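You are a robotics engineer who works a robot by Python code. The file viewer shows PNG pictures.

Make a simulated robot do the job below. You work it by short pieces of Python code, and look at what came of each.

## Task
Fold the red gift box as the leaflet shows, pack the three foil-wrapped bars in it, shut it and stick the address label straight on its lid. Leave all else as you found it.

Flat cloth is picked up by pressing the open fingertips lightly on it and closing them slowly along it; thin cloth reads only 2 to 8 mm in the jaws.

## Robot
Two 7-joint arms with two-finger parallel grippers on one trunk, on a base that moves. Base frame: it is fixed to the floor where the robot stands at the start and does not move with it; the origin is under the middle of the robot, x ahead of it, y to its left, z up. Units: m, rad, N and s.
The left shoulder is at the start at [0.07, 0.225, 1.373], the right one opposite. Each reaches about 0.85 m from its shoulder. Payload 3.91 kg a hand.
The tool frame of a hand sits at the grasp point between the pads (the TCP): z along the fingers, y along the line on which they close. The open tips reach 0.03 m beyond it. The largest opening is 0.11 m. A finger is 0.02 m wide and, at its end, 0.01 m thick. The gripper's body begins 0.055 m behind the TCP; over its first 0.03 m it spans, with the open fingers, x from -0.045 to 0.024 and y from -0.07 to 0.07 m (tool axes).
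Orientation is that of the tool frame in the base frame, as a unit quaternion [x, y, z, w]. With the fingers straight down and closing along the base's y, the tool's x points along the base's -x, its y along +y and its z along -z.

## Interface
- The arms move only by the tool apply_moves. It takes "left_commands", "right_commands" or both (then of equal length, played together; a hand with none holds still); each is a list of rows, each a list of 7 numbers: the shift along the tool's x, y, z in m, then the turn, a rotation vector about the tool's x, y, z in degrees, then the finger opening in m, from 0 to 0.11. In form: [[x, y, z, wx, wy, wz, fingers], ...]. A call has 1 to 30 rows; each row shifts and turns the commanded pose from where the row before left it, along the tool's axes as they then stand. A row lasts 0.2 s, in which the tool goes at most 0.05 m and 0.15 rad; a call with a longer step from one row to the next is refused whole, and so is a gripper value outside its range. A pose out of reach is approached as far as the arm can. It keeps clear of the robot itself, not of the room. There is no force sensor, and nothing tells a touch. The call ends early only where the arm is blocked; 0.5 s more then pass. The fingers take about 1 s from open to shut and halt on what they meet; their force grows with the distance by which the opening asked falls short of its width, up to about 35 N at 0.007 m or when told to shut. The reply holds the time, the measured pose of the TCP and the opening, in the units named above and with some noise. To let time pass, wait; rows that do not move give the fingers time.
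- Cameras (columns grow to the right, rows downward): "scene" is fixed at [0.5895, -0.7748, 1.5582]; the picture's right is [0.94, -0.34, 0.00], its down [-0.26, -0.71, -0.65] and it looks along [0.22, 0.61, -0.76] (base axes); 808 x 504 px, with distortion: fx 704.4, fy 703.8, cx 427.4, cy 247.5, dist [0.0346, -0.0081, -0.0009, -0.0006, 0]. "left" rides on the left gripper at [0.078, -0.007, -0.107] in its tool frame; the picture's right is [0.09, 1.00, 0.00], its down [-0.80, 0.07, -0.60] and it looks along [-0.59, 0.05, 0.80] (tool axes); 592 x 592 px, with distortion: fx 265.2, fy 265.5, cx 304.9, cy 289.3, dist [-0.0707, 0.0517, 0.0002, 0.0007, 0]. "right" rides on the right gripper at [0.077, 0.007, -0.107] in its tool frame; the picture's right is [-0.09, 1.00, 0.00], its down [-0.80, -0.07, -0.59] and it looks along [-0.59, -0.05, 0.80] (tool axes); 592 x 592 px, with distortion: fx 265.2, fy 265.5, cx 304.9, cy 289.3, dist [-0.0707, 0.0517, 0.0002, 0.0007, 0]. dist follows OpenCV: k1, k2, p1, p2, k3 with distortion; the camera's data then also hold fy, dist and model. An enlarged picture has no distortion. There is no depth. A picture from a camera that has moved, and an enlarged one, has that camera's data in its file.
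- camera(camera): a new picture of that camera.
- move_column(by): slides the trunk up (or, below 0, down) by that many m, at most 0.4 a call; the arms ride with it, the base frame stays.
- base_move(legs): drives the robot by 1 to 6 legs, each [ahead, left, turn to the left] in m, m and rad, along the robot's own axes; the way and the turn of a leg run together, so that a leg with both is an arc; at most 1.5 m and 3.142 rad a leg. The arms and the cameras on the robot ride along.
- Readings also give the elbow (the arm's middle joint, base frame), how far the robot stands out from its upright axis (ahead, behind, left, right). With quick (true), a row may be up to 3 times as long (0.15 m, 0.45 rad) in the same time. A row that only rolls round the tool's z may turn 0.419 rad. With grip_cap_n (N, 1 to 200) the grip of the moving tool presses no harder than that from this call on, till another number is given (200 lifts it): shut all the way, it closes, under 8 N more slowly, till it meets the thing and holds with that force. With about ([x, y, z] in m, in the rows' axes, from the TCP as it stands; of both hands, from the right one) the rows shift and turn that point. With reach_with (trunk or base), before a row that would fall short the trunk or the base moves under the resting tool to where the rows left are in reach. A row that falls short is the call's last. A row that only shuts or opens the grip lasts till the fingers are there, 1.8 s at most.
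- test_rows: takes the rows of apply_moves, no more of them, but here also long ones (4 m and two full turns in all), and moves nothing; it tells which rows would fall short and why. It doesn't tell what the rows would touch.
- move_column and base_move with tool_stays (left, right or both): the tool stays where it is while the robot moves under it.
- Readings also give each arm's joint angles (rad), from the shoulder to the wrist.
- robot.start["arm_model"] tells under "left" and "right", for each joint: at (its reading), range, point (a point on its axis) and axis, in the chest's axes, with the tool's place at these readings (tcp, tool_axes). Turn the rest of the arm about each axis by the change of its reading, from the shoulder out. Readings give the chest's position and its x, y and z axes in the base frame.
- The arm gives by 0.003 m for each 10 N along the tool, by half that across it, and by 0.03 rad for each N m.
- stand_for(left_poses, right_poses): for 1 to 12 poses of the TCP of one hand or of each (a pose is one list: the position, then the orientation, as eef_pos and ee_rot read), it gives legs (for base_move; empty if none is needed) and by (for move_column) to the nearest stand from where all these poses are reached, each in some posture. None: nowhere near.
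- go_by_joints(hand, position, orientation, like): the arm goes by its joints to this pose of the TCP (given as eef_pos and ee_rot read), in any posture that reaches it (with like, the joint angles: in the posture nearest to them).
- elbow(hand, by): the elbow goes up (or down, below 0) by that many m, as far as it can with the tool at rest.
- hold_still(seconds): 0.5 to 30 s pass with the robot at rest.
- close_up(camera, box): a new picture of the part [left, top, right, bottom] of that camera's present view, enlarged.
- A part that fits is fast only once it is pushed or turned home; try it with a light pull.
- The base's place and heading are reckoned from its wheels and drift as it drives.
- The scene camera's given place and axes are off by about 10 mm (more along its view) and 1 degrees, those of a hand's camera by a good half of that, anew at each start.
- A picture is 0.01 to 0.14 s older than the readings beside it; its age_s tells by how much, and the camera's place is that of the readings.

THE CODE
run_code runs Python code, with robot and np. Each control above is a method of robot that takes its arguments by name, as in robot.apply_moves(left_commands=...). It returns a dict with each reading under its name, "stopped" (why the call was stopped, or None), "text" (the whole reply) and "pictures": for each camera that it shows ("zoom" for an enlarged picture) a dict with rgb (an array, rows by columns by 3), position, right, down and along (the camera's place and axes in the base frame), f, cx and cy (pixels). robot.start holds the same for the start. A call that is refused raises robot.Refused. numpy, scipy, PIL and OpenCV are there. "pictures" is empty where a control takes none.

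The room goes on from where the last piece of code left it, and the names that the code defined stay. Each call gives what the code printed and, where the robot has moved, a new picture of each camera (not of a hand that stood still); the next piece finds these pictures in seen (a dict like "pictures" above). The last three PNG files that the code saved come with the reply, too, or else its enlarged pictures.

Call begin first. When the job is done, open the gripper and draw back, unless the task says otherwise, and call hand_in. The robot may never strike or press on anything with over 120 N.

Request:
begin()

```text
The code runs in /workdir/runs/start0.
time_s: 0.0
left_eef_pos: [0.5413, 0.1268, 0.9596]
left_ee_rot: [0.0, 1.0, 0.001, 0.0]
left_gripper_width: 0.1098
left_joint angles: [0.347, -0.11, -0.077, 1.412, -0.382, -1.78, 0.485]
left_elbow: [0.1882, 0.1904, 1.0994]
right_eef_pos: [0.3808, -0.2273, 1.0196]
right_ee_rot: [0.0, 1.0, 0.0, -0.002]
right_gripper_width: 0.1095
right_joint angles: [1.244, 1.025, -1.503, 2.063, -1.461, -0.25, 2.59]
right_elbow: [0.231, -0.4707, 1.3192]
trunk travel left (down, up): [-0.868, 0.072]
robot x, y, heading: [0.0028, -0.004, 0.001]
stands out: [0.591, 0.265, 0.284, 0.54]
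chest position: [0.0054, -0.0016, 1.3731]
chest axes: [[1.0, 0.0, -0.0038], [0.0, 1.0, 0.0011], [0.0038, -0.0011, 1.0]]
at 0 s; pictures: scene, right, left
```

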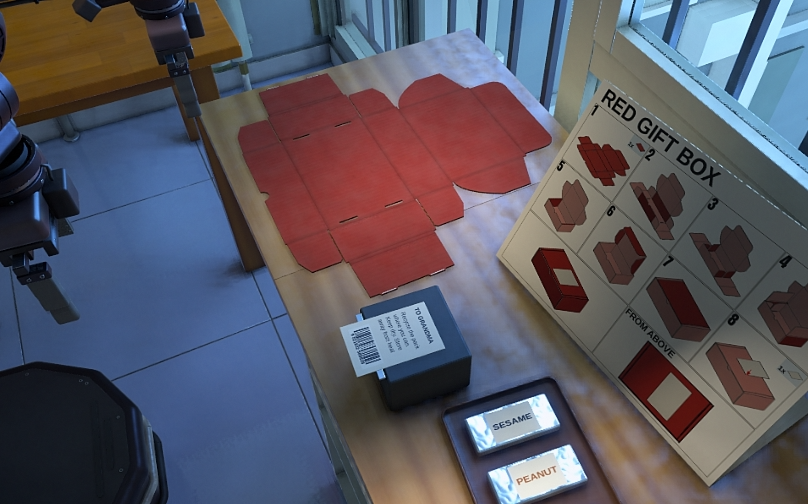

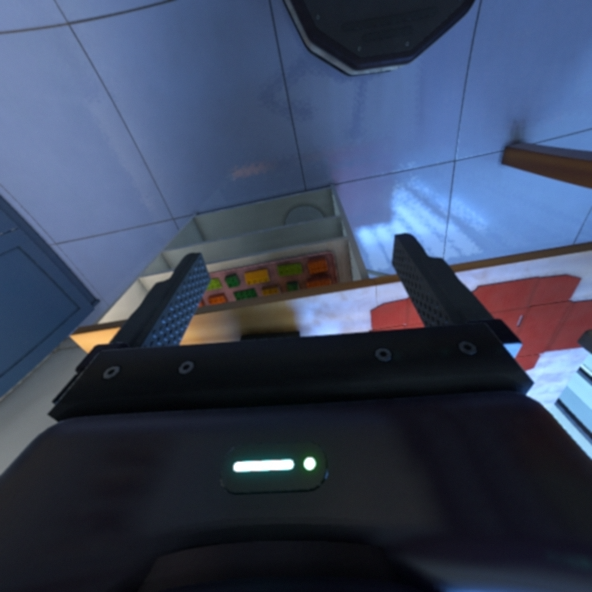

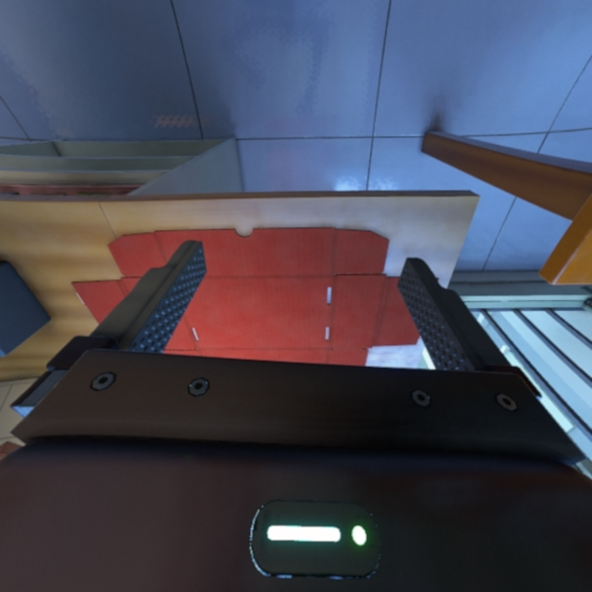

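```python
from PIL import Image
def zoom(cam, box, name):
    r = robot.close_up(camera=cam, box=box)
    p = r['pictures']['zoom']
    Image.fromarray(p['rgb']).save(name)
    return p
z1=zoom('scene',[490,70,808,490],'a.png')
z2=zoom('scene',[220,50,570,310],'b.png')
print(z1['rgb'].shape, z1.keys())
print(robot.start.keys())
print(robot.start['arm_model'])
```

```text
(507, 808, 3) dict_keys(['position', 'right', 'down', 'along', 'f', 'cx', 'cy', 'age_s', 'rgb'])
dict_keys(['stopped', 'text', 'time_s', 'left_eef_pos', 'left_ee_rot', 'left_gripper_width', 'left_joint angles', 'left_elbow', 'right_eef_pos', 'right_ee_rot', 'right_gripper_width', 'right_joint angles', 'right_elbow', 'trunk travel left (down, up)', 'robot x, y, heading', 'stands out', 'chest position', 'chest axes', 'pictures', 'arm_model'])
{'left': {'at': [0.34662, -0.11013, -0.07627, 1.41284, -0.38293, -1.77971, 0.48468], 'range': [[-1.15192, 2.96706], [-0.40143, 2.56563], [-2.56563, 2.56563], [0.03491, 2.51327], [-1.46608, 1.46608], [-2.00713, 2.00713], [-3.00197, 3.00197]], 'point': [[0.0647, 0.1565, 0.0003], [0.0647, 0.2265, 0.0002], [0.0954, 0.2165, -0.0838], [0.1858, 0.1917, -0.2728], [0.4676, 0.1635, -0.2356], [0.5325, 0.1294, -0.2196], [0.5328, 0.1293, -0.2746]], 'axis': [[0.0, -1.0, 0.0011], [0.9392, 0.0004, 0.3433], [-0.3412, 0.111, 0.9334], [-0.1092, -0.991, 0.0779], [-0.19, 0.0977, 0.9769], [-0.4659, -0.8848, -0.0021], [-0.0067, 0.0011, 1.0]], 'slides': [False, False, False, False, False, False, False], 'tcp': [0.5337, 0.1292, -0.4096], 'tool_axes': [[-1.0, -0.0001, -0.0067], [-0.0001, 1.0, -0.0011], [0.0067, -0.0011, -1.0]]}, 'right': {'at': [1.24477, 1.02468, -1.50343, 2.0635, -1.46049, -0.25028, 2.59042], 'range': [[-1.15192, 2.96706], [-0.40143, 2.56563], [-2.56563, 2.56563], [0.03491,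 2.51327], [-1.46608, 1.46608], [-2.00713, 2.00713], [-3.00197, 3.00197]], 'point': [[0.0647, -0.1535, 0.0006], [0.0647, -0.2235, 0.0007], [0.1091, -0.3005, -0.014], [0.2291, -0.4696, -0.0525], [0.3877, -0.2345, -0.0872], [0.3723, -0.2248, -0.16], [0.3727, -0.2249, -0.215]], 'axis': [[0.0, -1.0, 0.0011], [-0.3166, -0.001, -0.9486], [0.4926, -0.8548, -0.1635], [0.2613, -0.0339, 0.9647], [0.8267, -0.5081, -0.2418], [0.5241, 0.8517, 0.0021], [0.0063, -0.0014, -1.0]], 'slides': [False, False, False, False, False, False, False], 'tcp': [0.3735, -0.2251, -0.35], 'tool_axes': [[-1.0, 0.0004, -0.0063], [0.0004, 1.0, -0.0014], [0.0063, -0.0014, -1.0]]}}
at 0 s; pictures: a.png, b.png
```

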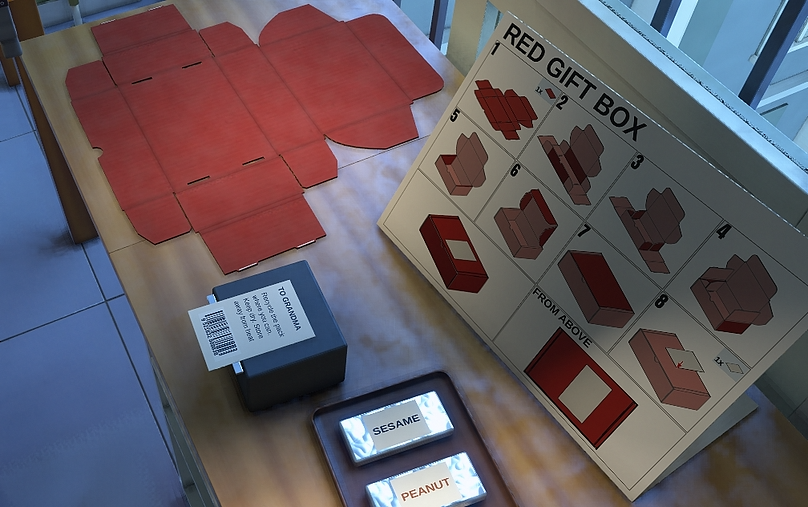

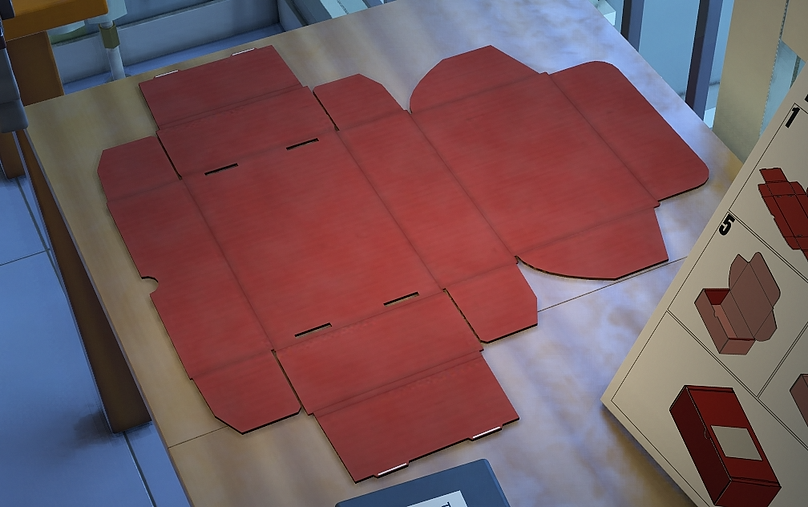

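```python
z=zoom('scene',[560,95,710,250],'a.png')
z=zoom('scene',[670,190,808,360],'b.png')
z=zoom('scene',[520,155,665,325],'c.png')
```

```text
at 0 s; pictures: a.png, b.png, c.png
```

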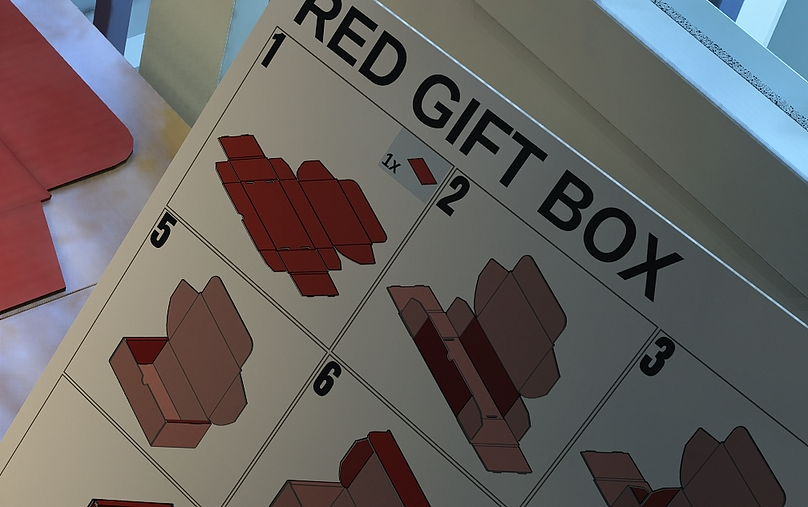

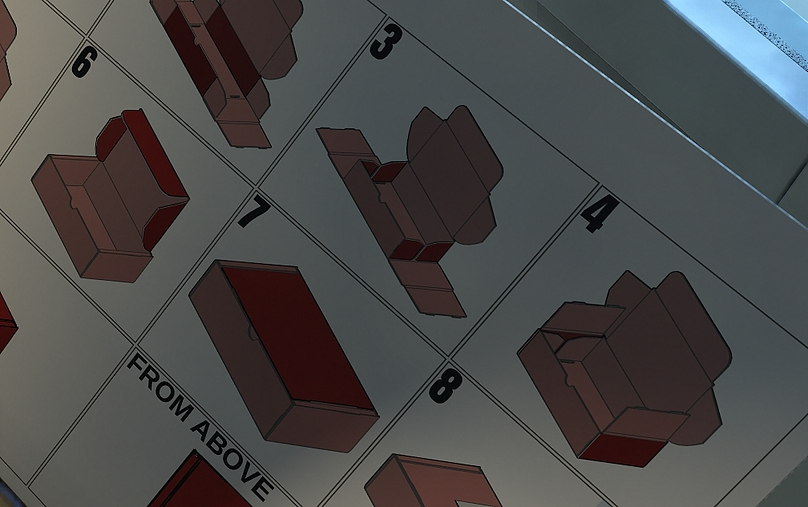

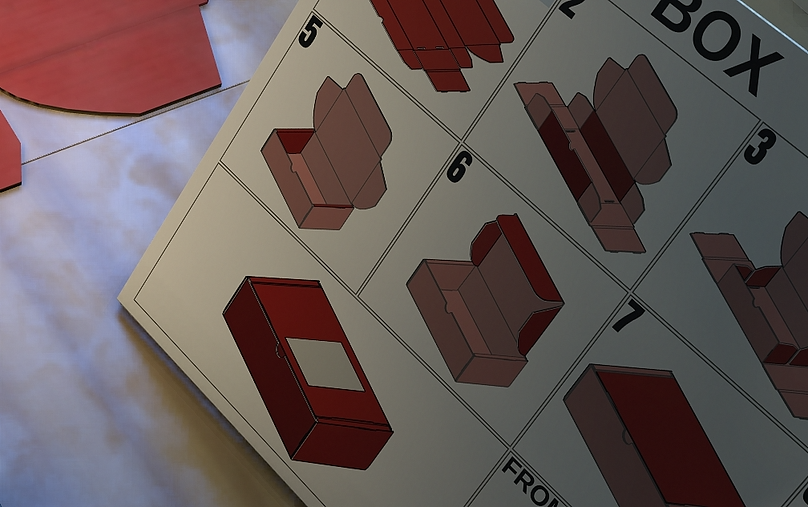

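```python
z=zoom('scene',[630,250,808,425],'a.png')
z=zoom('scene',[600,300,740,455],'b.png')
z=zoom('scene',[320,270,490,420],'c.png')
```

```text
at 0 s; pictures: a.png, b.png, c.png
```

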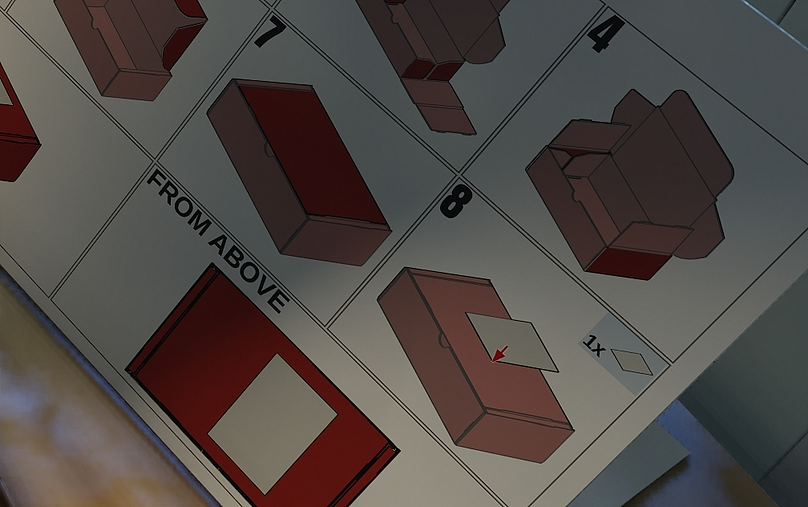

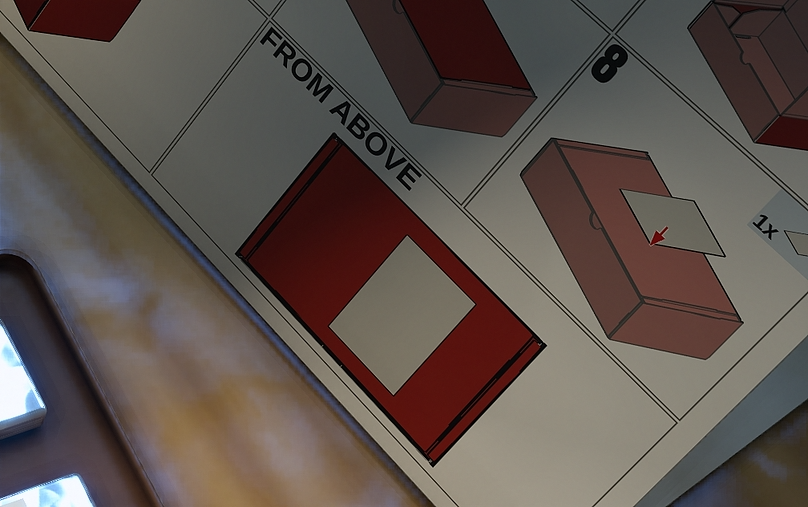

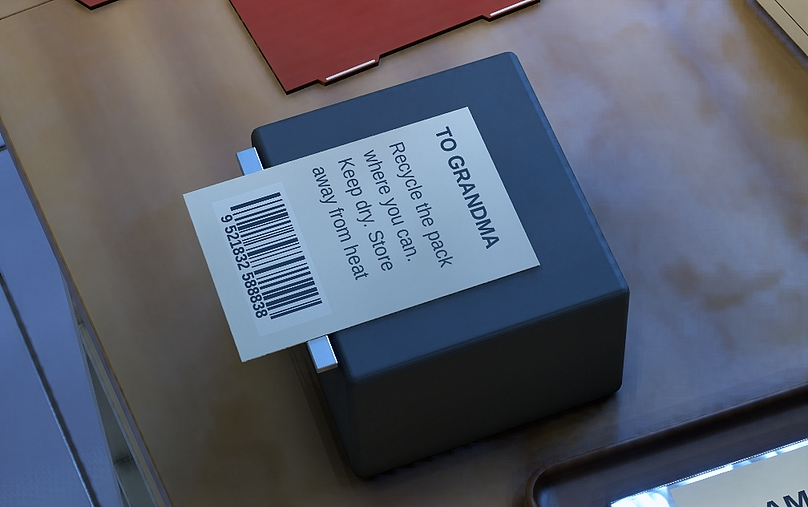

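```python
import cv2
from scipy.spatial.transform import Rotation as Rot
np.set_printoptions(precision=4,suppress=True)
print({k:v for k,v in robot.start['pictures']['scene'].items() if k!='rgb'})
print({k:v for k,v in z.items() if k!='rgb'})
def ray(p,u,v):
    f=p['f']; fy=p.get('fy',f)
    if p.get('dist') is not None and np.any(p['dist']):
        K=np.array([[f,0,p['cx']],[0,fy,p['cy']],[0,0,1.]])
        x,y=cv2.undistortPointsIter(np.array([[[u,v]]],float),K,np.array(p['dist'],float),None,None,(3,50,1e-9))[0,0]
    else:
        x=(u-p['cx'])/f;y=(v-p['cy'])/fy
    d=x*np.array(p['right'])+y*np.array(p['down'])+np.array(p['along'])
    return np.array(p['position'],float),d/np.linalg.norm(d)
def hit(p,u,v,z):
    o,d=ray(p,u,v); return o+d*(z-o[2])/d[2]
def proj(p,X):
    X=np.atleast_2d(X)-np.array(p['position'])
    M=np.array([p['right'],p['down'],p['along']])
    c=X@M.T; x=c[:,0]/c[:,2]; y=c[:,1]/c[:,2]
    if p.get('dist') is not None and np.any(p['dist']):
        k1,k2,p1,p2,k3=p['dist']; r2=x*x+y*y; k=1+k1*r2+k2*r2*r2+k3*r2**3
        x,y=x*k+2*p1*x*y+p2*(r2+2*x*x), y*k+p1*(r2+2*y*y)+2*p2*x*y
    return np.stack([p['f']*x+p['cx'],p.get('fy',p['f'])*y+p['cy']],1)
def tri(obs):
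    A=np.zeros((3,3));b=np.zeros(3);rs=[]
    for p,u,v in obs:
        o,d=ray(p,u,v);P=np.eye(3)-np.outer(d,d);A+=P;b+=P@o;rs.append((o,P))
    X=np.linalg.solve(A,b)
    return X,[np.linalg.norm(P@(X-o)) for o,P in rs]
S0=robot.start['pictures']['scene'];L0=robot.start['pictures']['left'];R0=robot.start['pictures']['right']
print({k:v for k,v in L0.items() if k!='rgb'})
print(tri([(S0,265,194),(L0,245,232)]))
print(tri([(S0,347,220),(L0,195,334)]))
print(tri([(S0,341,124),(L0,327,333)]))
print(tri([(S0,301,136),(L0,329,294)]))
print(tri([(S0,199,104),(L0,479,195)]))
```

```text
{'position': array([ 0.5895, -0.7748,  1.5582]), 'right': array([ 0.9393, -0.3432,  0.    ]), 'down': array([-0.2602, -0.712 , -0.6522]), 'along': array([ 0.2238,  0.6126, -0.758 ]), 'f': 704.4, 'cx': 427.4, 'cy': 247.5, 'fy': 703.8, 'dist': array([ 0.0346, -0.0081, -0.0009, -0.0006,  0.    ]), 'model': 'radial', 'age_s': 0.107}
{'position': array([ 0.5895, -0.7748,  1.5582]), 'right': array([ 0.9393, -0.3432,  0.    ]), 'down': array([-0.2602, -0.712 , -0.6522]), 'along': array([ 0.2238,  0.6126, -0.758 ]), 'f': 2381.3, 'cx': 479.3, 'cy': -76.2, 'age_s': 0.107}
{'position': array([0.4635, 0.1194, 1.0655]), 'right': array([-0.0877,  0.9961,  0.0015]), 'down': array([0.8015, 0.0697, 0.5939]), 'along': array([ 0.5915,  0.0533, -0.8045]), 'f': 265.2, 'cx': 304.9, 'cy': 289.3, 'fy': 265.5, 'dist': array([-0.0707,  0.0517,  0.0002,  0.0007,  0.    ]), 'model': 'radial', 'age_s': 0.113}
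(array([0.6139, 0.0595, 0.7605]), [np.float64(0.0072732170616150015), np.float64(0.007273217061615152)])
(array([ 0.7438, -0.0288,  0.7788]), [np.float64(0.024121765811045193), np.float64(0.02412176581104503)])
(array([0.7778, 0.1856, 0.7605]), [np.float64(0.003983538954638668), np.float64(0.003983538954638998)])
(array([0.7027, 0.1791, 0.7577]), [np.float64(0.006558901176185529), np.float64(0.006558901176185552)])
(array([0.5479, 0.3442, 0.7448]), [np.float64(0.009069339893767563), np.float64(0.00906933989376752)])
at 0 s; pictures: none, as the robot has not moved
```

```python
def ortho(p,z,xr,yr,res=0.0006,grid=0.05):
    # picture: up=+x, left=+y
    xs=np.arange(xr[1],xr[0],-res); ys=np.arange(yr[1],yr[0],-res)
    Xg,Yg=np.meshgrid(xs,ys,indexing='ij')
    uv=proj(p,np.stack([Xg.ravel(),Yg.ravel(),np.full(Xg.size,z)],1)).reshape(len(xs),len(ys),2).astype(np.float32)
    im=cv2.remap(p['rgb'],uv[...,0],uv[...,1],cv2.INTER_CUBIC)
    if grid:
        for x in np.arange(np.ceil(xr[0]/grid)*grid,xr[1],grid):
            r=int(round((xr[1]-x)/res)); cv2.line(im,(0,r),(12,r),(255,255,0),1); cv2.putText(im,'%.2f'%x,(14,r+4),0,0.4,(255,255,0),1)
            for y in np.arange(np.ceil(yr[0]/grid)*grid,yr[1],grid):
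                c=int(round((yr[1]-y)/res)); cv2.drawMarker(im,(c,r),(0,255,0),cv2.MARKER_CROSS,5,1)
        for y in np.arange(np.ceil(yr[0]/grid)*grid,yr[1],grid):
            c=int(round((yr[1]-y)/res)); cv2.putText(im,'%.2f'%y,(c-15,12),0,0.4,(255,255,0),1)
    return im
def save(im,n): Image.fromarray(im).save(n)
save(ortho(z2,0.757,(0.52,1.1),(-0.22,0.38)),'a.png')
save(ortho(S0,0.757,(0.45,1.25),(-0.7,0.4),res=0.001),'b.png')
# leaflet
zz=zoom('scene',[560,180,808,420],'c.png')
src=np.float32([[604,79],[497,257],[709,489],[900,270]])
```

```text
at 0 s; pictures: a.png, b.png, c.png
```

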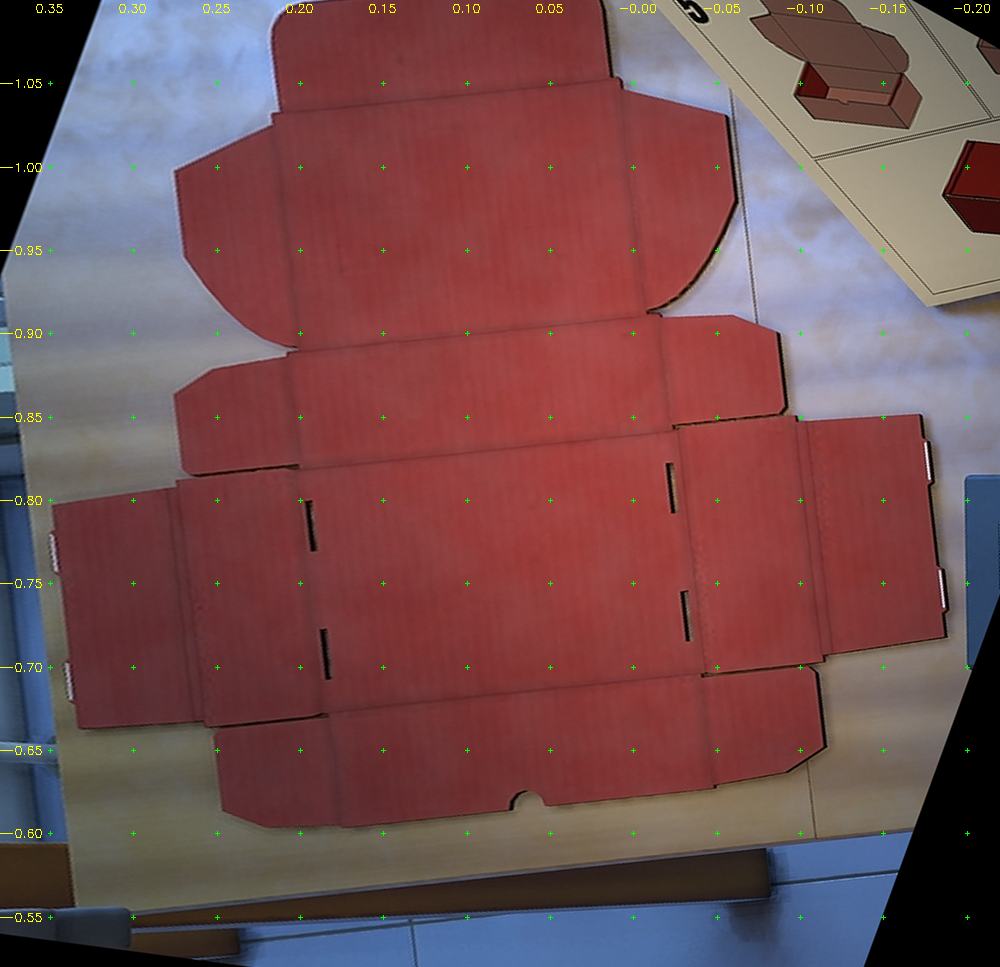

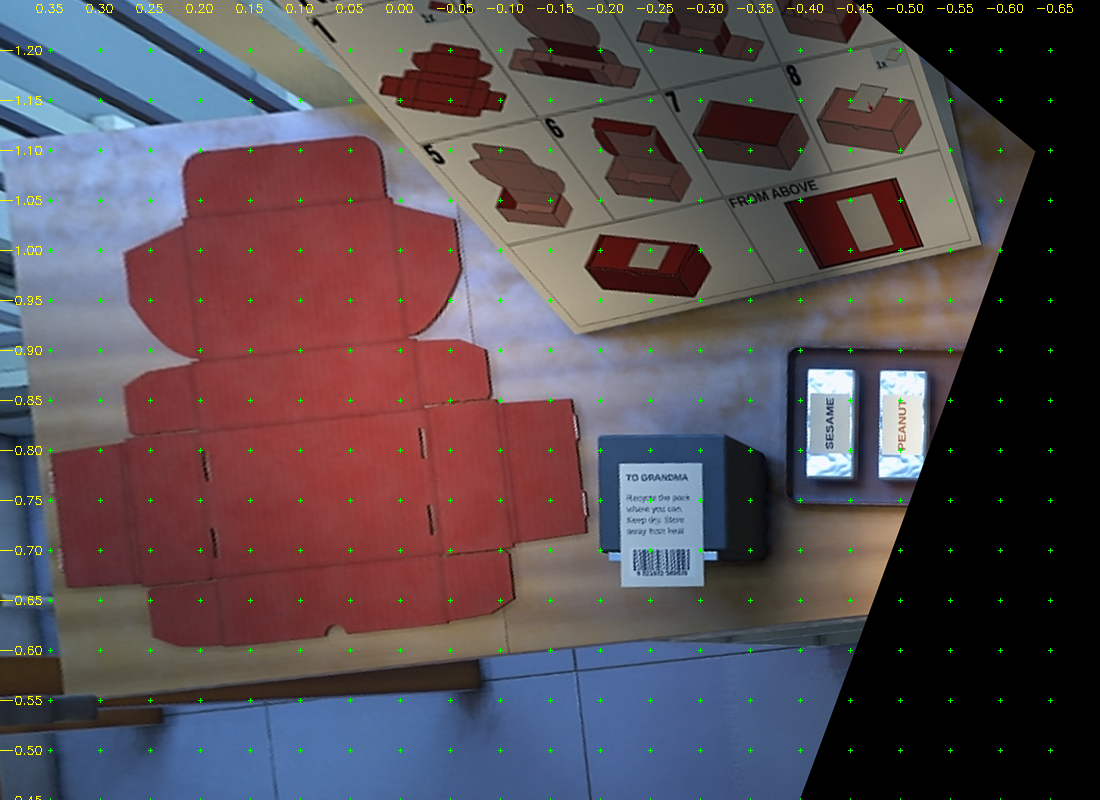

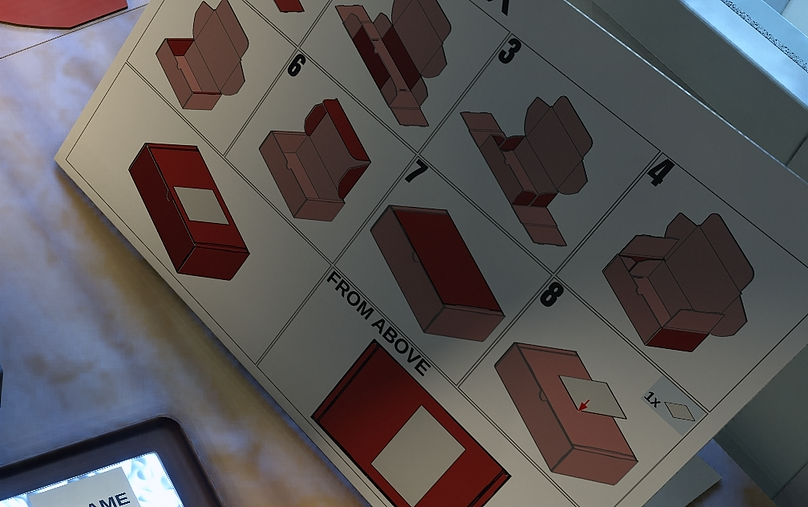

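```python
ST={'r':robot.start}
def upd(r):
    if 'left_eef_pos' in r: ST['r']=r
    if r.get('stopped'): print('STOPPED:',r['stopped'])
    return r
def pose(h):
    r=ST['r']; return np.array(r[h+'_eef_pos'],float),Rot.from_quat(r[h+'_ee_rot'])
r=upd(robot.base_move(legs=[[0.18,0.028,0],[0,0,0.1]]))
print(r['text'])
```

```text
time_s: 2.9
left_eef_pos: [0.71, 0.2116, 0.9595]
left_ee_rot: [-0.051, 0.999, 0.0, -0.001]
left_gripper_width: 0.1098
left_joint angles: [0.347, -0.11, -0.077, 1.412, -0.382, -1.78, 0.485]
left_elbow: [0.3536, 0.2382, 1.0992]
right_eef_pos: [0.587, -0.1584, 1.0204]
right_ee_rot: [-0.051, 0.999, 0.001, -0.002]
right_gripper_width: 0.1095
right_joint angles: [1.244, 1.025, -1.503, 2.061, -1.461, -0.248, 2.588]
right_elbow: [0.4646, -0.417, 1.3197]
trunk travel left (down, up): [-0.868, 0.072]
robot x, y, heading: [0.1846, 0.0295, 0.1]
stands out: [0.592, 0.265, 0.285, 0.539]
chest position: [0.1906, 0.0282, 1.3728]
chest axes: [[0.9948, 0.1018, -0.0043], [-0.1018, 0.9948, 0.0005], [0.0043, 0.0, 1.0]]
at 3 s; pictures: scene, right, left
```

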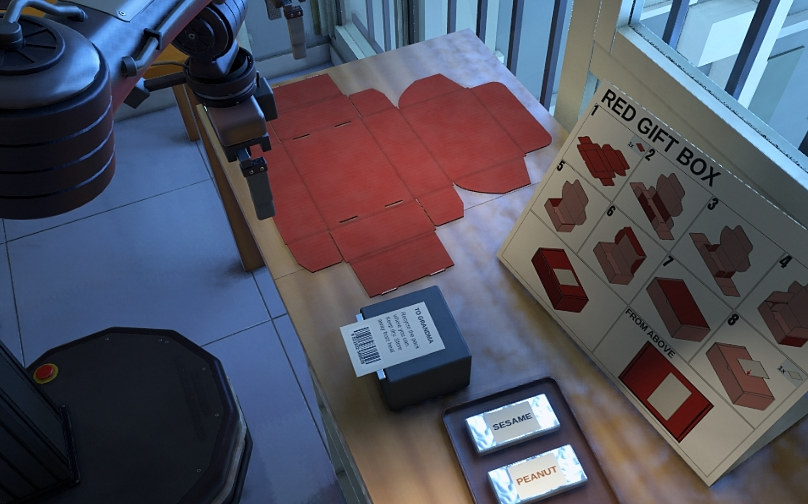

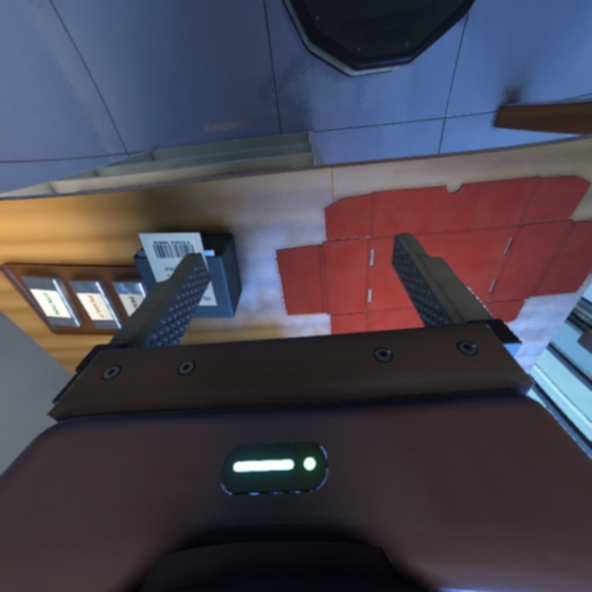

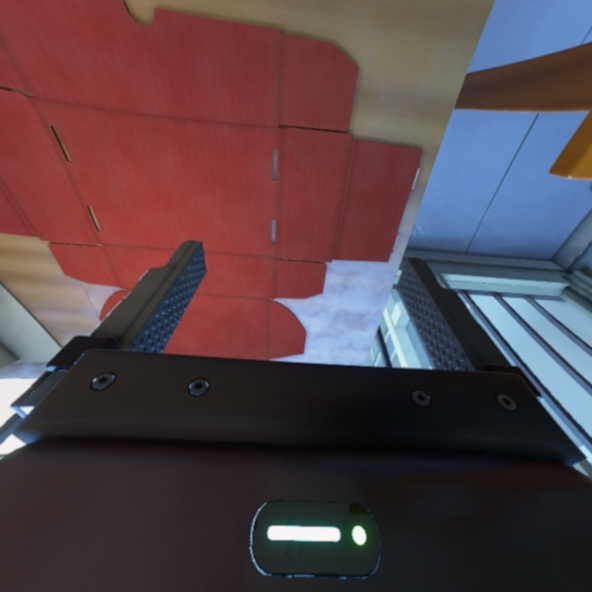

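```python
lib = r'''
import numpy as np, cv2, time
from PIL import Image
from scipy.spatial.transform import Rotation as Rot, Slerp
from scipy.optimize import least_squares
A=lambda *a: np.array(a,float)
TO=A(0.1846,0.0295,0); TR=Rot.from_euler('z',0.1)
def toT(p): return TR.inv().apply(np.array(p,float)-TO)
def frT(p): return TR.apply(np.array(p,float))+TO
def pose(h):
    r=ST['r']; return toT(r[h+'_eef_pos']),TR.inv()*Rot.from_quat(r[h+'_ee_rot'])
def ori(z,y):
    z=np.array(z,float);z/=np.linalg.norm(z);y=np.array(y,float);y-=z*(y@z);y/=np.linalg.norm(y)
    return Rot.from_matrix(np.stack([np.cross(y,z),y,z],1))
DOWN=ori([0,0,-1],[0,1,0])
def rx(a): return Rot.from_euler('x',a,degrees=True)
def ry(a): return Rot.from_euler('y',a,degrees=True)
def rz(a): return Rot.from_euler('z',a,degrees=True)
def picT(p):
    q=dict(p); q['position']=toT(p['position'])
    for k in ('right','down','along'): q[k]=TR.inv().apply(np.array(p[k],float))
    return q
AM=robot.start['arm_model']
def fk(h,q,pts=False):
    m=AM[h]; R=np.eye(3); t=np.zeros(3); P=[];AX=[]
    for i in range(7):
        a=np.array(m['axis'][i]);a=a/np.linalg.norm(a);p=np.array(m['point'][i])
        P.append(R@p+t);AX.append(R@a)
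        Ri=cv2.Rodrigues(a*(q[i]-m['at'][i]))[0]
        t=R@(p-Ri@p)+t; R=R@Ri
    pos=R@np.array(m['tcp'])+t; Rt=R@np.array(m['tool_axes']).T
    if pts: return pos,Rt,np.array(P),np.array(AX)
    return pos,Rt
def chest():
    r=ST['r']; return toT(r['chest position']), TR.inv().as_matrix()@np.array(r['chest axes']).T
def fkT(h,q):
    c,C=chest(); p,R=fk(h,q); return c+C@p, Rot.from_matrix(C@R)
def ik(h,p,R,q0=None,dc=(0,0,0),w=0.01,margin=0.05):
    c,C=chest(); c=c+np.array(dc); pl=C.T@(np.array(p)-c); Rl=C.T@R.as_matrix()
    rg=np.array(AM[h]['range']); 
    if q0 is None: q0=np.array(ST['r'][h+'_joint angles'])
    q0=np.clip(q0,rg[:,0]+margin+1e-3,rg[:,1]-margin-1e-3)
    def f(q):
        a,B=fk(h,q); return np.r_[(a-pl)*5,cv2.Rodrigues(B@Rl.T)[0].ravel(),w*(q-q0)]
    def J(q):
        a,B,P,AX=fk(h,q,True); return np.vstack([5*np.cross(AX,a-P).T,AX.T,w*np.eye(7)])
    s=least_squares(f,q0,J,bounds=(rg[:,0]+margin,rg[:,1]-margin),max_nfev=60)
    return s.x,np.linalg.norm(s.fun[:3])/5,np.linalg.norm(s.fun[3:6])
def show(h=None):
    for k in ([h] if h else ['left','right']):
        p,R=pose(k);M=R.as_matrix();r=ST['r']
        s='%s p=%s z=%s y=%s w=%.4f q=%s el=%s'%(k,np.round(p,4),np.round(M[:,2],3),np.round(M[:,1],3),r[k+'_gripper_width'],np.round(r[k+'_joint angles'],2),np.round(toT(r[k+'_elbow']),2))
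        if k in CMD: s+=' err(mm)=%s rot=%s'%(np.round((p-CMD[k][0])*1000,1),np.round((R*CMD[k][1].inv()).as_rotvec(degrees=True),1))
        print(s)
def sync(h=None):
    for k in ([h] if h else ['left','right']):
        p,R=pose(k); CMD[k]=[p,R,CMD[k][2] if k in CMD else 0.11]
def _norm(h,wps):
    cur=CMD[h]; out=[]
    for w in wps:
        w=list(w)+[None]*(3-len(w))
        cur=[np.array(w[0],float) if w[0] is not None else cur[0], w[1] if w[1] is not None else cur[1], w[2] if w[2] is not None else cur[2]]
        out.append(cur)
    return out
def plan(L=None,R=None,v=0.03,a=0.12):
    W={}
    if L is not None: W['left']=_norm('left',L if isinstance(L,list) else [L])
    if R is not None: W['right']=_norm('right',R if isinstance(R,list) else [R])
    n=max(len(x) for x in W.values())
    for h in W: W[h]=[CMD[h]]+W[h]+[W[h][-1]]*(n-len(W[h]))
    S={h:[] for h in W}
    for i in range(n):
        k=1
        for h in W:
            p0,R0,w0=W[h][i];p1,R1,w1=W[h][i+1]
            k=max(k,int(np.ceil(np.linalg.norm(p1-p0)/v-1e-6)),int(np.ceil((R0.inv()*R1).magnitude()/a-1e-6)))
        for h in W:
            p0,R0,w0=W[h][i];p1,R1,w1=W[h][i+1]; rv=(R0.inv()*R1).as_rotvec()
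            for j in range(1,k+1):
                t=j/k; S[h].append([p0+(p1-p0)*t,R0*Rot.from_rotvec(rv*t),w0+(w1-w0)*t])
    return S
def rows(cur,seq):
    out=[]
    for s in seq:
        out.append([float(x) for x in list(cur[1].inv().apply(s[0]-cur[0]))+list((cur[1].inv()*s[1]).as_rotvec(degrees=True))+[min(0.11,max(0,s[2]))]]); cur=s
    return out
class Halt(Exception): pass
def go(L=None,R=None,v=0.03,a=0.12,**kw):
    S=plan(L,R,v,a); n=len(list(S.values())[0])
    for i in range(0,n,30):
        args={h+'_commands':rows(CMD[h],S[h][i:i+30]) for h in S}
        r=upd(robot.apply_moves(**args,**kw))
        for h in S: CMD[h]=S[h][i:i+30][-1]
        if r.get('stopped') or 'short' in r['text']:
            print(r['text']); 
            show()
            for h in S: sync(h)
            raise Halt()
    return r
def test(L=None,R=None):
    S=plan(L,R,0.15,0.5)
    args={h+'_commands':rows(CMD[h],S[h][:30]) for h in S}
    print(robot.test_rows(**args)['text'])
def cam(c):
    r=robot.camera(camera=c); upd(r); return fix(c,r['pictures'][c],r)
def zm(c,box,name=None):
    r=robot.close_up(camera=c,box=[int(b) for b in box]); upd(r); p=fix(c,r['pictures']['zoom'],r)
    if name: save(p['rgb'],name)
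    return p
def fix(c,p,r=None):
    q=picT(p); q['cam']=c
    M=np.array([q['right'],q['down'],q['along']]).T
    q['raw']=(q['position'].copy(),M.copy())
    if c in CAL:
        d=CAL[c]; q['position']=q['position']+M@d[:3]; M=M@Rot.from_rotvec(d[3:]).as_matrix()
        q['right'],q['down'],q['along']=M.T
    return q
def refix(p):
    q=dict(p); o,M=p['raw']; d=CAL.get(p['cam'],np.zeros(6))
    q['position']=o+M@d[:3]; q['right'],q['down'],q['along']=(M@Rot.from_rotvec(d[3:]).as_matrix()).T
    return q
'''
open('lib.py','w').write(lib)
CMD={};CAL={}
exec(lib)
sync();show()
for h in ('left','right'):
    p,R=fkT(h,ST['r'][h+'_joint angles']);print(p,(R*pose(h)[1].inv()).as_rotvec(degrees=True))
print(chest())
for h in ('left','right'):
    print(fk(h,np.zeros(7),True))
r=robot.camera(camera='left');print(r.keys());print(r['text'])
```

```text
left p=[0.541  0.1287 0.9595] z=[-0.002  0.    -1.   ] y=[-0.002  1.     0.   ] w=0.1098 q=[ 0.35 -0.11 -0.08  1.41 -0.38 -1.78  0.48] el=[0.19 0.19 1.1 ] err(mm)=[0. 0. 0.] rot=[0. 0. 0.]
right p=[ 0.3816 -0.2271  1.0204] z=[-0.004  0.002 -1.   ] y=[-0.002  1.     0.002] w=0.1095 q=[ 1.24  1.02 -1.5   2.06 -1.46 -0.25  2.59] el=[ 0.23 -0.47  1.32] err(mm)=[0. 0. 0.] rot=[0. 0. 0.]
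[0.5375 0.1284 0.9609] [-0.0173 -0.2114  0.0338]
[ 0.3783 -0.2266  1.0208] [-0.1666 -0.1843 -0.0384]
(array([ 0.0058, -0.0019,  1.3728]), array([[ 1.    , -0.002 ,  0.0043],
       [ 0.002 ,  1.    , -0.0004],
       [-0.0043,  0.0005,  1.    ]]))
(array([ 0.0679,  0.2255, -0.8498]), array([[-1.    , -0.0001,  0.0037],
       [-0.0001,  1.    , -0.0012],
       [-0.0037, -0.0012, -1.    ]]), array([[ 0.0647,  0.1565,  0.0003],
       [ 0.0647,  0.2265,  0.0002],
       [ 0.065 ,  0.2264, -0.0898],
       [ 0.0859,  0.2262, -0.2997],
       [ 0.067 ,  0.2258, -0.5847],
       [ 0.0672,  0.2258, -0.6598],
       [ 0.0674,  0.2256, -0.7148]]), array([[ 0.    , -1.    ,  0.0011],
       [ 1.    ,  0.    ,  0.0038],
       [-0.0038,  0.0012,  1.    ],
       [ 0.    , -1.    ,  0.0011],
       [ 1.    , -0.    ,  0.0037],
       [ 0.    , -1.    ,  0.0012],
       [-0.0037,  0.0012,  1.    ]]))
(array([ 0.068 , -0.2245, -0.8494]), array([[-1.    , -0.    ,  0.0039],
       [ 0.    ,  1.    , -0.0012],
       [-0.0039, -0.0012, -1.    ]]), array([[ 0.0647, -0.1535,  0.0006],
       [ 0.0647, -0.2235,  0.0007],
       [ 0.0651, -0.2236, -0.0894],
       [ 0.0859, -0.2238, -0.2993],
       [ 0.067 , -0.2241, -0.5844],
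       [ 0.0674, -0.2243, -0.6594],
       [ 0.0675, -0.2243, -0.7144]]), array([[ 0.    , -1.    ,  0.0011],
       [-1.    ,  0.    , -0.0039],
       [ 0.0039, -0.0012, -1.    ],
       [-0.    , -1.    ,  0.0012],
       [-1.    ,  0.0001, -0.004 ],
       [-0.0001, -1.    ,  0.0012],
       [ 0.0039, -0.0012, -1.    ]]))
dict_keys(['stopped', 'text', 'taken', 'pictures'])
taken
at 3 s; pictures: none, as the robot has not moved
```

```python
r=upd(robot.move_column(by=-0.12,tool_stays='both')); show(); sync()
VIEWS=[]
def snap(c):
    robot.hold_still(seconds=0.5); p=cam(c); VIEWS.append(p); return p
go(L=(A(0.52,0.05,1.0),DOWN),R=(A(0.38,-0.30,1.02),DOWN)); show(); snap('left')
go(L=(A(0.62,0.10,0.98),rz(-45)*DOWN)); snap('left')
go(L=(A(0.62,0.14,0.93),rz(-90)*DOWN)); show('left'); snap('left')
go(L=(A(0.48,0.10,0.90),DOWN)); snap('left')
go(L=(A(0.45,0.32,1.0),DOWN)); show()
print(ST['r']['text'])
```

```text
left p=[0.54   0.1282 0.9581] z=[ 0.     0.002 -1.   ] y=[-0.002  1.     0.002] w=0.1098 q=[ 0.35 -0.11 -0.08  1.41 -0.38 -1.78  0.48] el=[0.19 0.19 1.1 ] err(mm)=[-1.  -0.5 -1.4] rot=[ 0.1 -0.1 -0. ]
right p=[ 0.3824 -0.2275  1.0184] z=[-0.002  0.002 -1.   ] y=[-0.002  1.     0.002] w=0.1095 q=[ 1.24  1.03 -1.5   2.06 -1.46 -0.25  2.59] el=[ 0.23 -0.47  1.32] err(mm)=[ 0.8 -0.4 -2. ] rot=[-0.  -0.1 -0. ]
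time_s: 5.0
left_eef_pos: [0.7019, 0.1759, 0.9778]
left_ee_rot: [-0.051, 0.999, 0.001, 0.0]
left_gripper_width: 0.1098
left_joint angles: [0.34, -0.152, -0.138, 1.47, -0.361, -1.843, 0.531]
left_elbow: [0.3526, 0.2254, 1.0989]
left hand out of reach, approached as far as the arm can: row 2 (row 2: the arm would meet the robot's body; short by 0.006 m and 0.0 rad)
right_eef_pos: [0.5916, -0.1963, 1.019]
right_ee_rot: [-0.051, 0.999, 0.001, -0.001]
right_gripper_width: 0.1095
right_joint angles: [1.384, 1.14, -1.66, 2.073, -1.379, -0.192, 2.489]
right_elbow: [0.4422, -0.4345, 1.3424]
left joints allow a turn about the tool's z of: [4.189, -3.665]
right joints allow a turn about the tool's z of: [0.524, -5.411]
trunk travel left (down, up): [-0.867, 0.073]
robot x, y, heading: [0.1846, 0.0295, 0.1]
stands out: [0.582, 0.265, 0.286, 0.56]
chest position: [0.1899, 0.0278, 1.3708]
chest axes: [[0.9948, 0.1016, -0.0037], [-0.1016, 0.9948, 0.0012], [0.0038, -0.0008, 1.0]]
left p=[0.5293 0.094  0.9778] z=[ 0.     0.002 -1.   ] y=[-0.002  1.     0.002] w=0.1098 q=[ 0.34 -0.15 -0.14  1.47 -0.36 -1.84  0.53] el=[0.19 0.18 1.1 ] err(mm)=[  9.3  44.  -22.2] rot=[ 0.1 -0.   0.1]
right p=[ 0.3824 -0.2653  1.019 ] z=[-0.002  0.002 -1.   ] y=[-0.002  1.     0.002] w=0.1095 q=[ 1.38  1.14 -1.66  2.07 -1.38 -0.19  2.49] el=[ 0.21 -0.49  1.34] err(mm)=[ 2.4 34.7 -1. ] rot=[0.1 0.1 0.1]
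Traceback (most recent call last):
  File "code8", line 5, in <module>
    go(L=(A(0.52,0.05,1.0),DOWN),R=(A(0.38,-0.30,1.02),DOWN)); show(); snap('left')
    ~~^^^^^^^^^^^^^^^^^^^^^^^^^^^^^^^^^^^^^^^^^^^^^^^^^^^^^^^
Halt
at 5 s; pictures: scene, right, left
```

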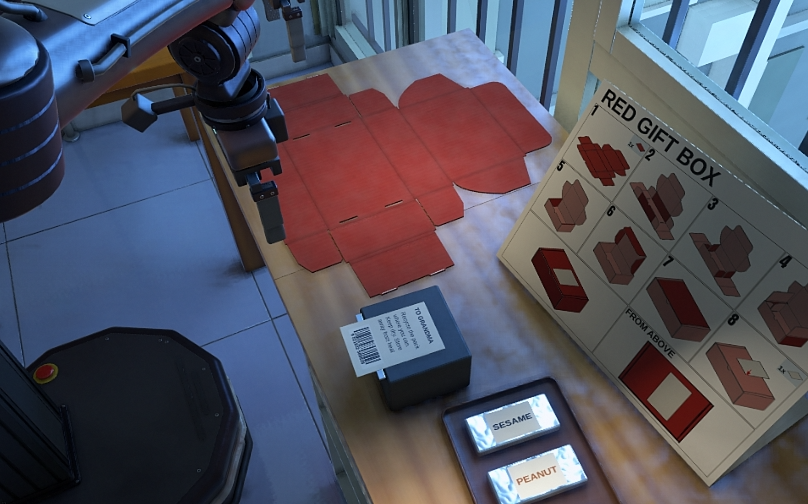

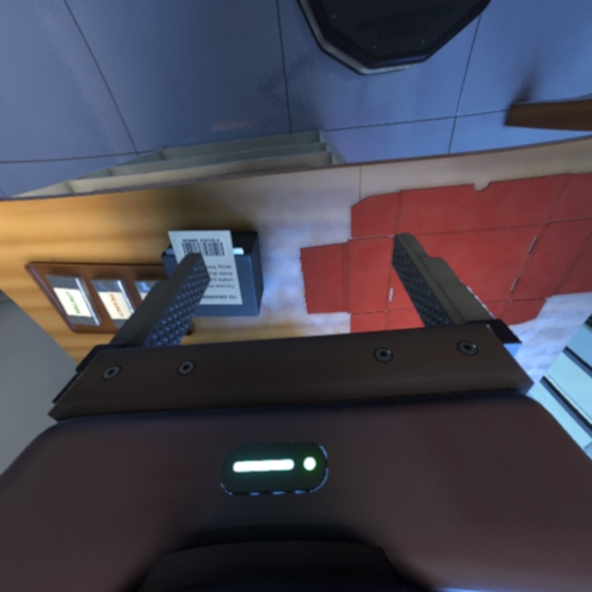

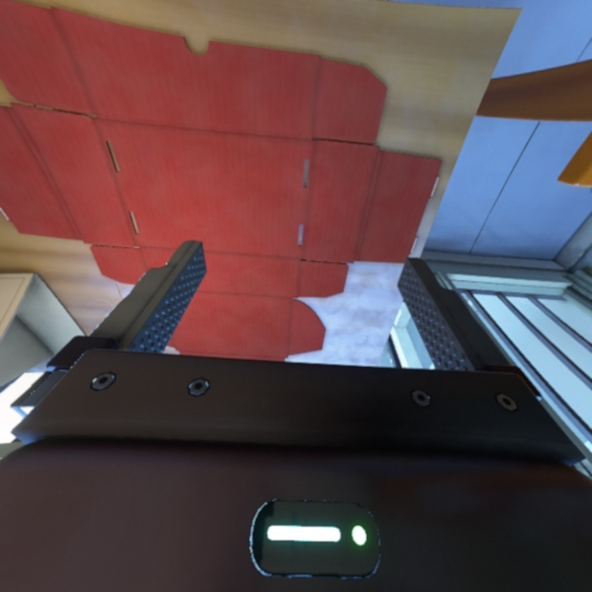

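```python
lib2=r'''
RG={h:np.array(AM[h]['range']) for h in AM}
def margins(h,q): return np.minimum(q-RG[h][:,0],RG[h][:,1]-q)
def sols(h,p,R,dc=(0,0,0),n=14,seed=0):
    rng=np.random.default_rng(seed); out=[]
    for i in range(n):
        q0=np.array([rng.uniform(0,1.6),rng.uniform(0,1.5),rng.uniform(-1.6,1.6),rng.uniform(0.6,2),rng.uniform(-1,1),rng.uniform(-1.5,1.5),rng.uniform(-2.5,2.5)])
        q,e,er=ik(h,p,R,q0,dc,w=0.003,margin=0.02)
        if e<0.001 and er<0.01:
            c,C=chest(); el=c+np.array(dc)+C@fk(h,q,True)[2][3]
            out.append((margins(h,q).min(),q,el))
    out.sort(key=lambda t:-t[0]); return out
'''
exec(lib2); open('lib2.py','w').write(lib2)
for dz in (0,-0.1,-0.2):
  for p in [(0.45,0.1,0.79),(0.55,0.05,0.79),(0.65,0.0,0.79),(0.55,0.05,0.95),(0.5,0.25,0.85)]:
    s=sols('left',A(*p),DOWN,(0,0,dz),n=8)
    print(dz,p,len(s), [(round(m,2),np.round(q,2).tolist(),np.round(e,2).tolist()) for m,q,e in s[:1]])
```

```text
0 (0.45, 0.1, 0.79) 5 [(np.float64(0.47), [0.18, 0.07, -0.36, 1.2, -0.55, -1.32, 0.88], [0.14, 0.24, 1.08])]
0 (0.55, 0.05, 0.79) 5 [(np.float64(0.27), [0.62, -0.14, -0.4, 0.55, -0.3, -1.15, 0.68], [0.26, 0.18, 1.14])]
0 (0.65, 0.0, 0.79) 0 []
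0 (0.55, 0.05, 0.95) 5 [(np.float64(0.25), [0.44, -0.15, -0.36, 1.24, 0.18, -1.71, 0.21], [0.21, 0.17, 1.11])]
0 (0.5, 0.25, 0.85) 5 [(np.float64(0.44), [1.15, 0.63, -1.78, 1.19, -1.02, -0.15, 2.12], [0.3, 0.39, 1.26])]
-0.1 (0.45, 0.1, 0.79) 5 [(np.float64(0.36), [0.07, -0.01, -0.36, 1.58, 0.17, -1.65, 0.19], [0.11, 0.21, 0.97])]
-0.1 (0.55, 0.05, 0.79) 5 [(np.float64(0.29), [0.49, -0.12, -0.27, 1.02, -0.52, -1.52, 0.81], [0.23, 0.18, 1.02])]
-0.1 (0.65, 0.0, 0.79) 0 []
-0.1 (0.55, 0.05, 0.95) 4 [(np.float64(0.21), [1.68, 0.17, -1.96, 1.21, -1.26, 0.23, 2.62], [0.37, 0.26, 1.29])]
-0.1 (0.5, 0.25, 0.85) 4 [(np.float64(0.36), [1.48, 0.73, -1.97, 1.48, -1.11, -0.02, 2.32], [0.3, 0.41, 1.24])]
-0.2 (0.45, 0.1, 0.79) 4 [(np.float64(0.22), [1.58, 0.46, -1.97, 1.69, -1.18, -0.04, 2.78], [0.35, 0.34, 1.16])]
-0.2 (0.55, 0.05, 0.79) 5 [(np.float64(0.21), [1.49, 0.16, -1.87, 1.09, -1.26, 0.07, 2.53], [0.37, 0.25, 1.14])]
-0.2 (0.65, 0.0, 0.79) 5 [(np.float64(0.13), [1.16, -0.27, -0.25, 0.2, -0.54, -1.34, 0.87], [0.34, 0.14, 1.07])]
-0.2 (0.55, 0.05, 0.95) 1 [(np.float64(0.15), [1.92, 0.17, -1.99, 1.29, -1.32, 0.43, 2.66], [0.35, 0.26, 1.26])]
-0.2 (0.5, 0.25, 0.85) 3 [(np.float64(0.21), [1.74, 0.79, -2.01, 1.64, -1.25, 0.1, 2.4], [0.29, 0.43, 1.2])]
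at 5 s; pictures: none, as the robot has not moved
```

```python
snap('left'); snap('right')
go(L=(A(0.55,0.15,0.93),DOWN)); snap('left')
go(L=(A(0.56,0.16,0.93),rz(-50)*ry(-10)*DOWN)); snap('left');show('left')
go(L=(A(0.56,0.16,0.95),rz(-90)*DOWN)); snap('left');show('left')
go(L=(A(0.46,0.14,0.88),rz(-20)*DOWN)); snap('left');show('left')
go(L=(A(0.45,0.34,0.95),rz(-20)*DOWN)); snap('left'); show()
print(ST['r']['text'])
```

```text
left p=[0.5607 0.1609 0.9284] z=[ 0.111 -0.135 -0.985] y=[ 0.766  0.643 -0.002] w=0.1098 q=[ 0.37 -0.1   0.17  1.31 -0.84 -1.57 -0.17] el=[0.2 0.2 1.1] err(mm)=[ 0.7  0.9 -1.6] rot=[-0.1  0.   0. ]
left p=[0.5622 0.1605 0.9499] z=[ 0.001  0.001 -1.   ] y=[1.    0.    0.001] w=0.1098 q=[ 0.53 -0.11  0.18  1.15 -1.16 -1.77 -0.52] el=[0.23 0.19 1.12] err(mm)=[ 2.2  0.5 -0.1] rot=[ 0.1 -0.1  0. ]
left p=[0.4608 0.1398 0.8801] z=[-0.    -0.002 -1.   ] y=[ 0.344  0.939 -0.002] w=0.1098 q=[ 0.06 -0.02 -0.18  1.56 -0.17 -1.62 -0.01] el=[0.11 0.22 1.07] err(mm)=[ 0.8 -0.2  0.1] rot=[-0.1  0.  -0.1]
left p=[0.4504 0.3408 0.95  ] z=[-0.    -0.002 -1.   ] y=[ 0.344  0.939 -0.002] w=0.1098 q=[ 0.07  0.04  0.27  1.74  0.08 -1.81 -0.7 ] el=[0.11 0.24 1.08] err(mm)=[0.4 0.8 0. ] rot=[-0.1  0.  -0.1]
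right p=[ 0.3825 -0.2649  1.0191] z=[-0.002  0.002 -1.   ] y=[-0.002  1.     0.002] w=0.1095 q=[ 1.38  1.14 -1.66  2.07 -1.37 -0.2   2.48] el=[ 0.21 -0.49  1.34] err(mm)=[0.  0.4 0.1] rot=[0. 0. 0.]
time_s: 19.1
left_eef_pos: [0.5987, 0.4136, 0.95]
left_ee_rot: [0.125, 0.992, -0.001, 0.0]
left_gripper_width: 0.1098
left_joint angles: [0.066, 0.035, 0.272, 1.74, 0.075, -1.81, -0.702]
left_elbow: [0.2676, 0.2798, 1.0772]
right_eef_pos: [0.5916, -0.1959, 1.0191]
right_ee_rot: [-0.051, 0.999, 0.001, -0.001]
right_gripper_width: 0.1095
right_joint angles: [1.381, 1.138, -1.663, 2.068, -1.374, -0.195, 2.484]
right_elbow: [0.4431, -0.4384, 1.3436]
left joints allow a turn about the tool's z of: [2.967, 0.0]
trunk travel left (down, up): [-0.867, 0.073]
robot x, y, heading: [0.1846, 0.0295, 0.1]
stands out: [0.5, 0.265, 0.41, 0.559]
chest position: [0.1892, 0.0279, 1.3708]
chest axes: [[0.9948, 0.1016, -0.0033], [-0.1016, 0.9948, 0.0005], [0.0033, -0.0002, 1.0]]
at 20 s; pictures: scene, left
```

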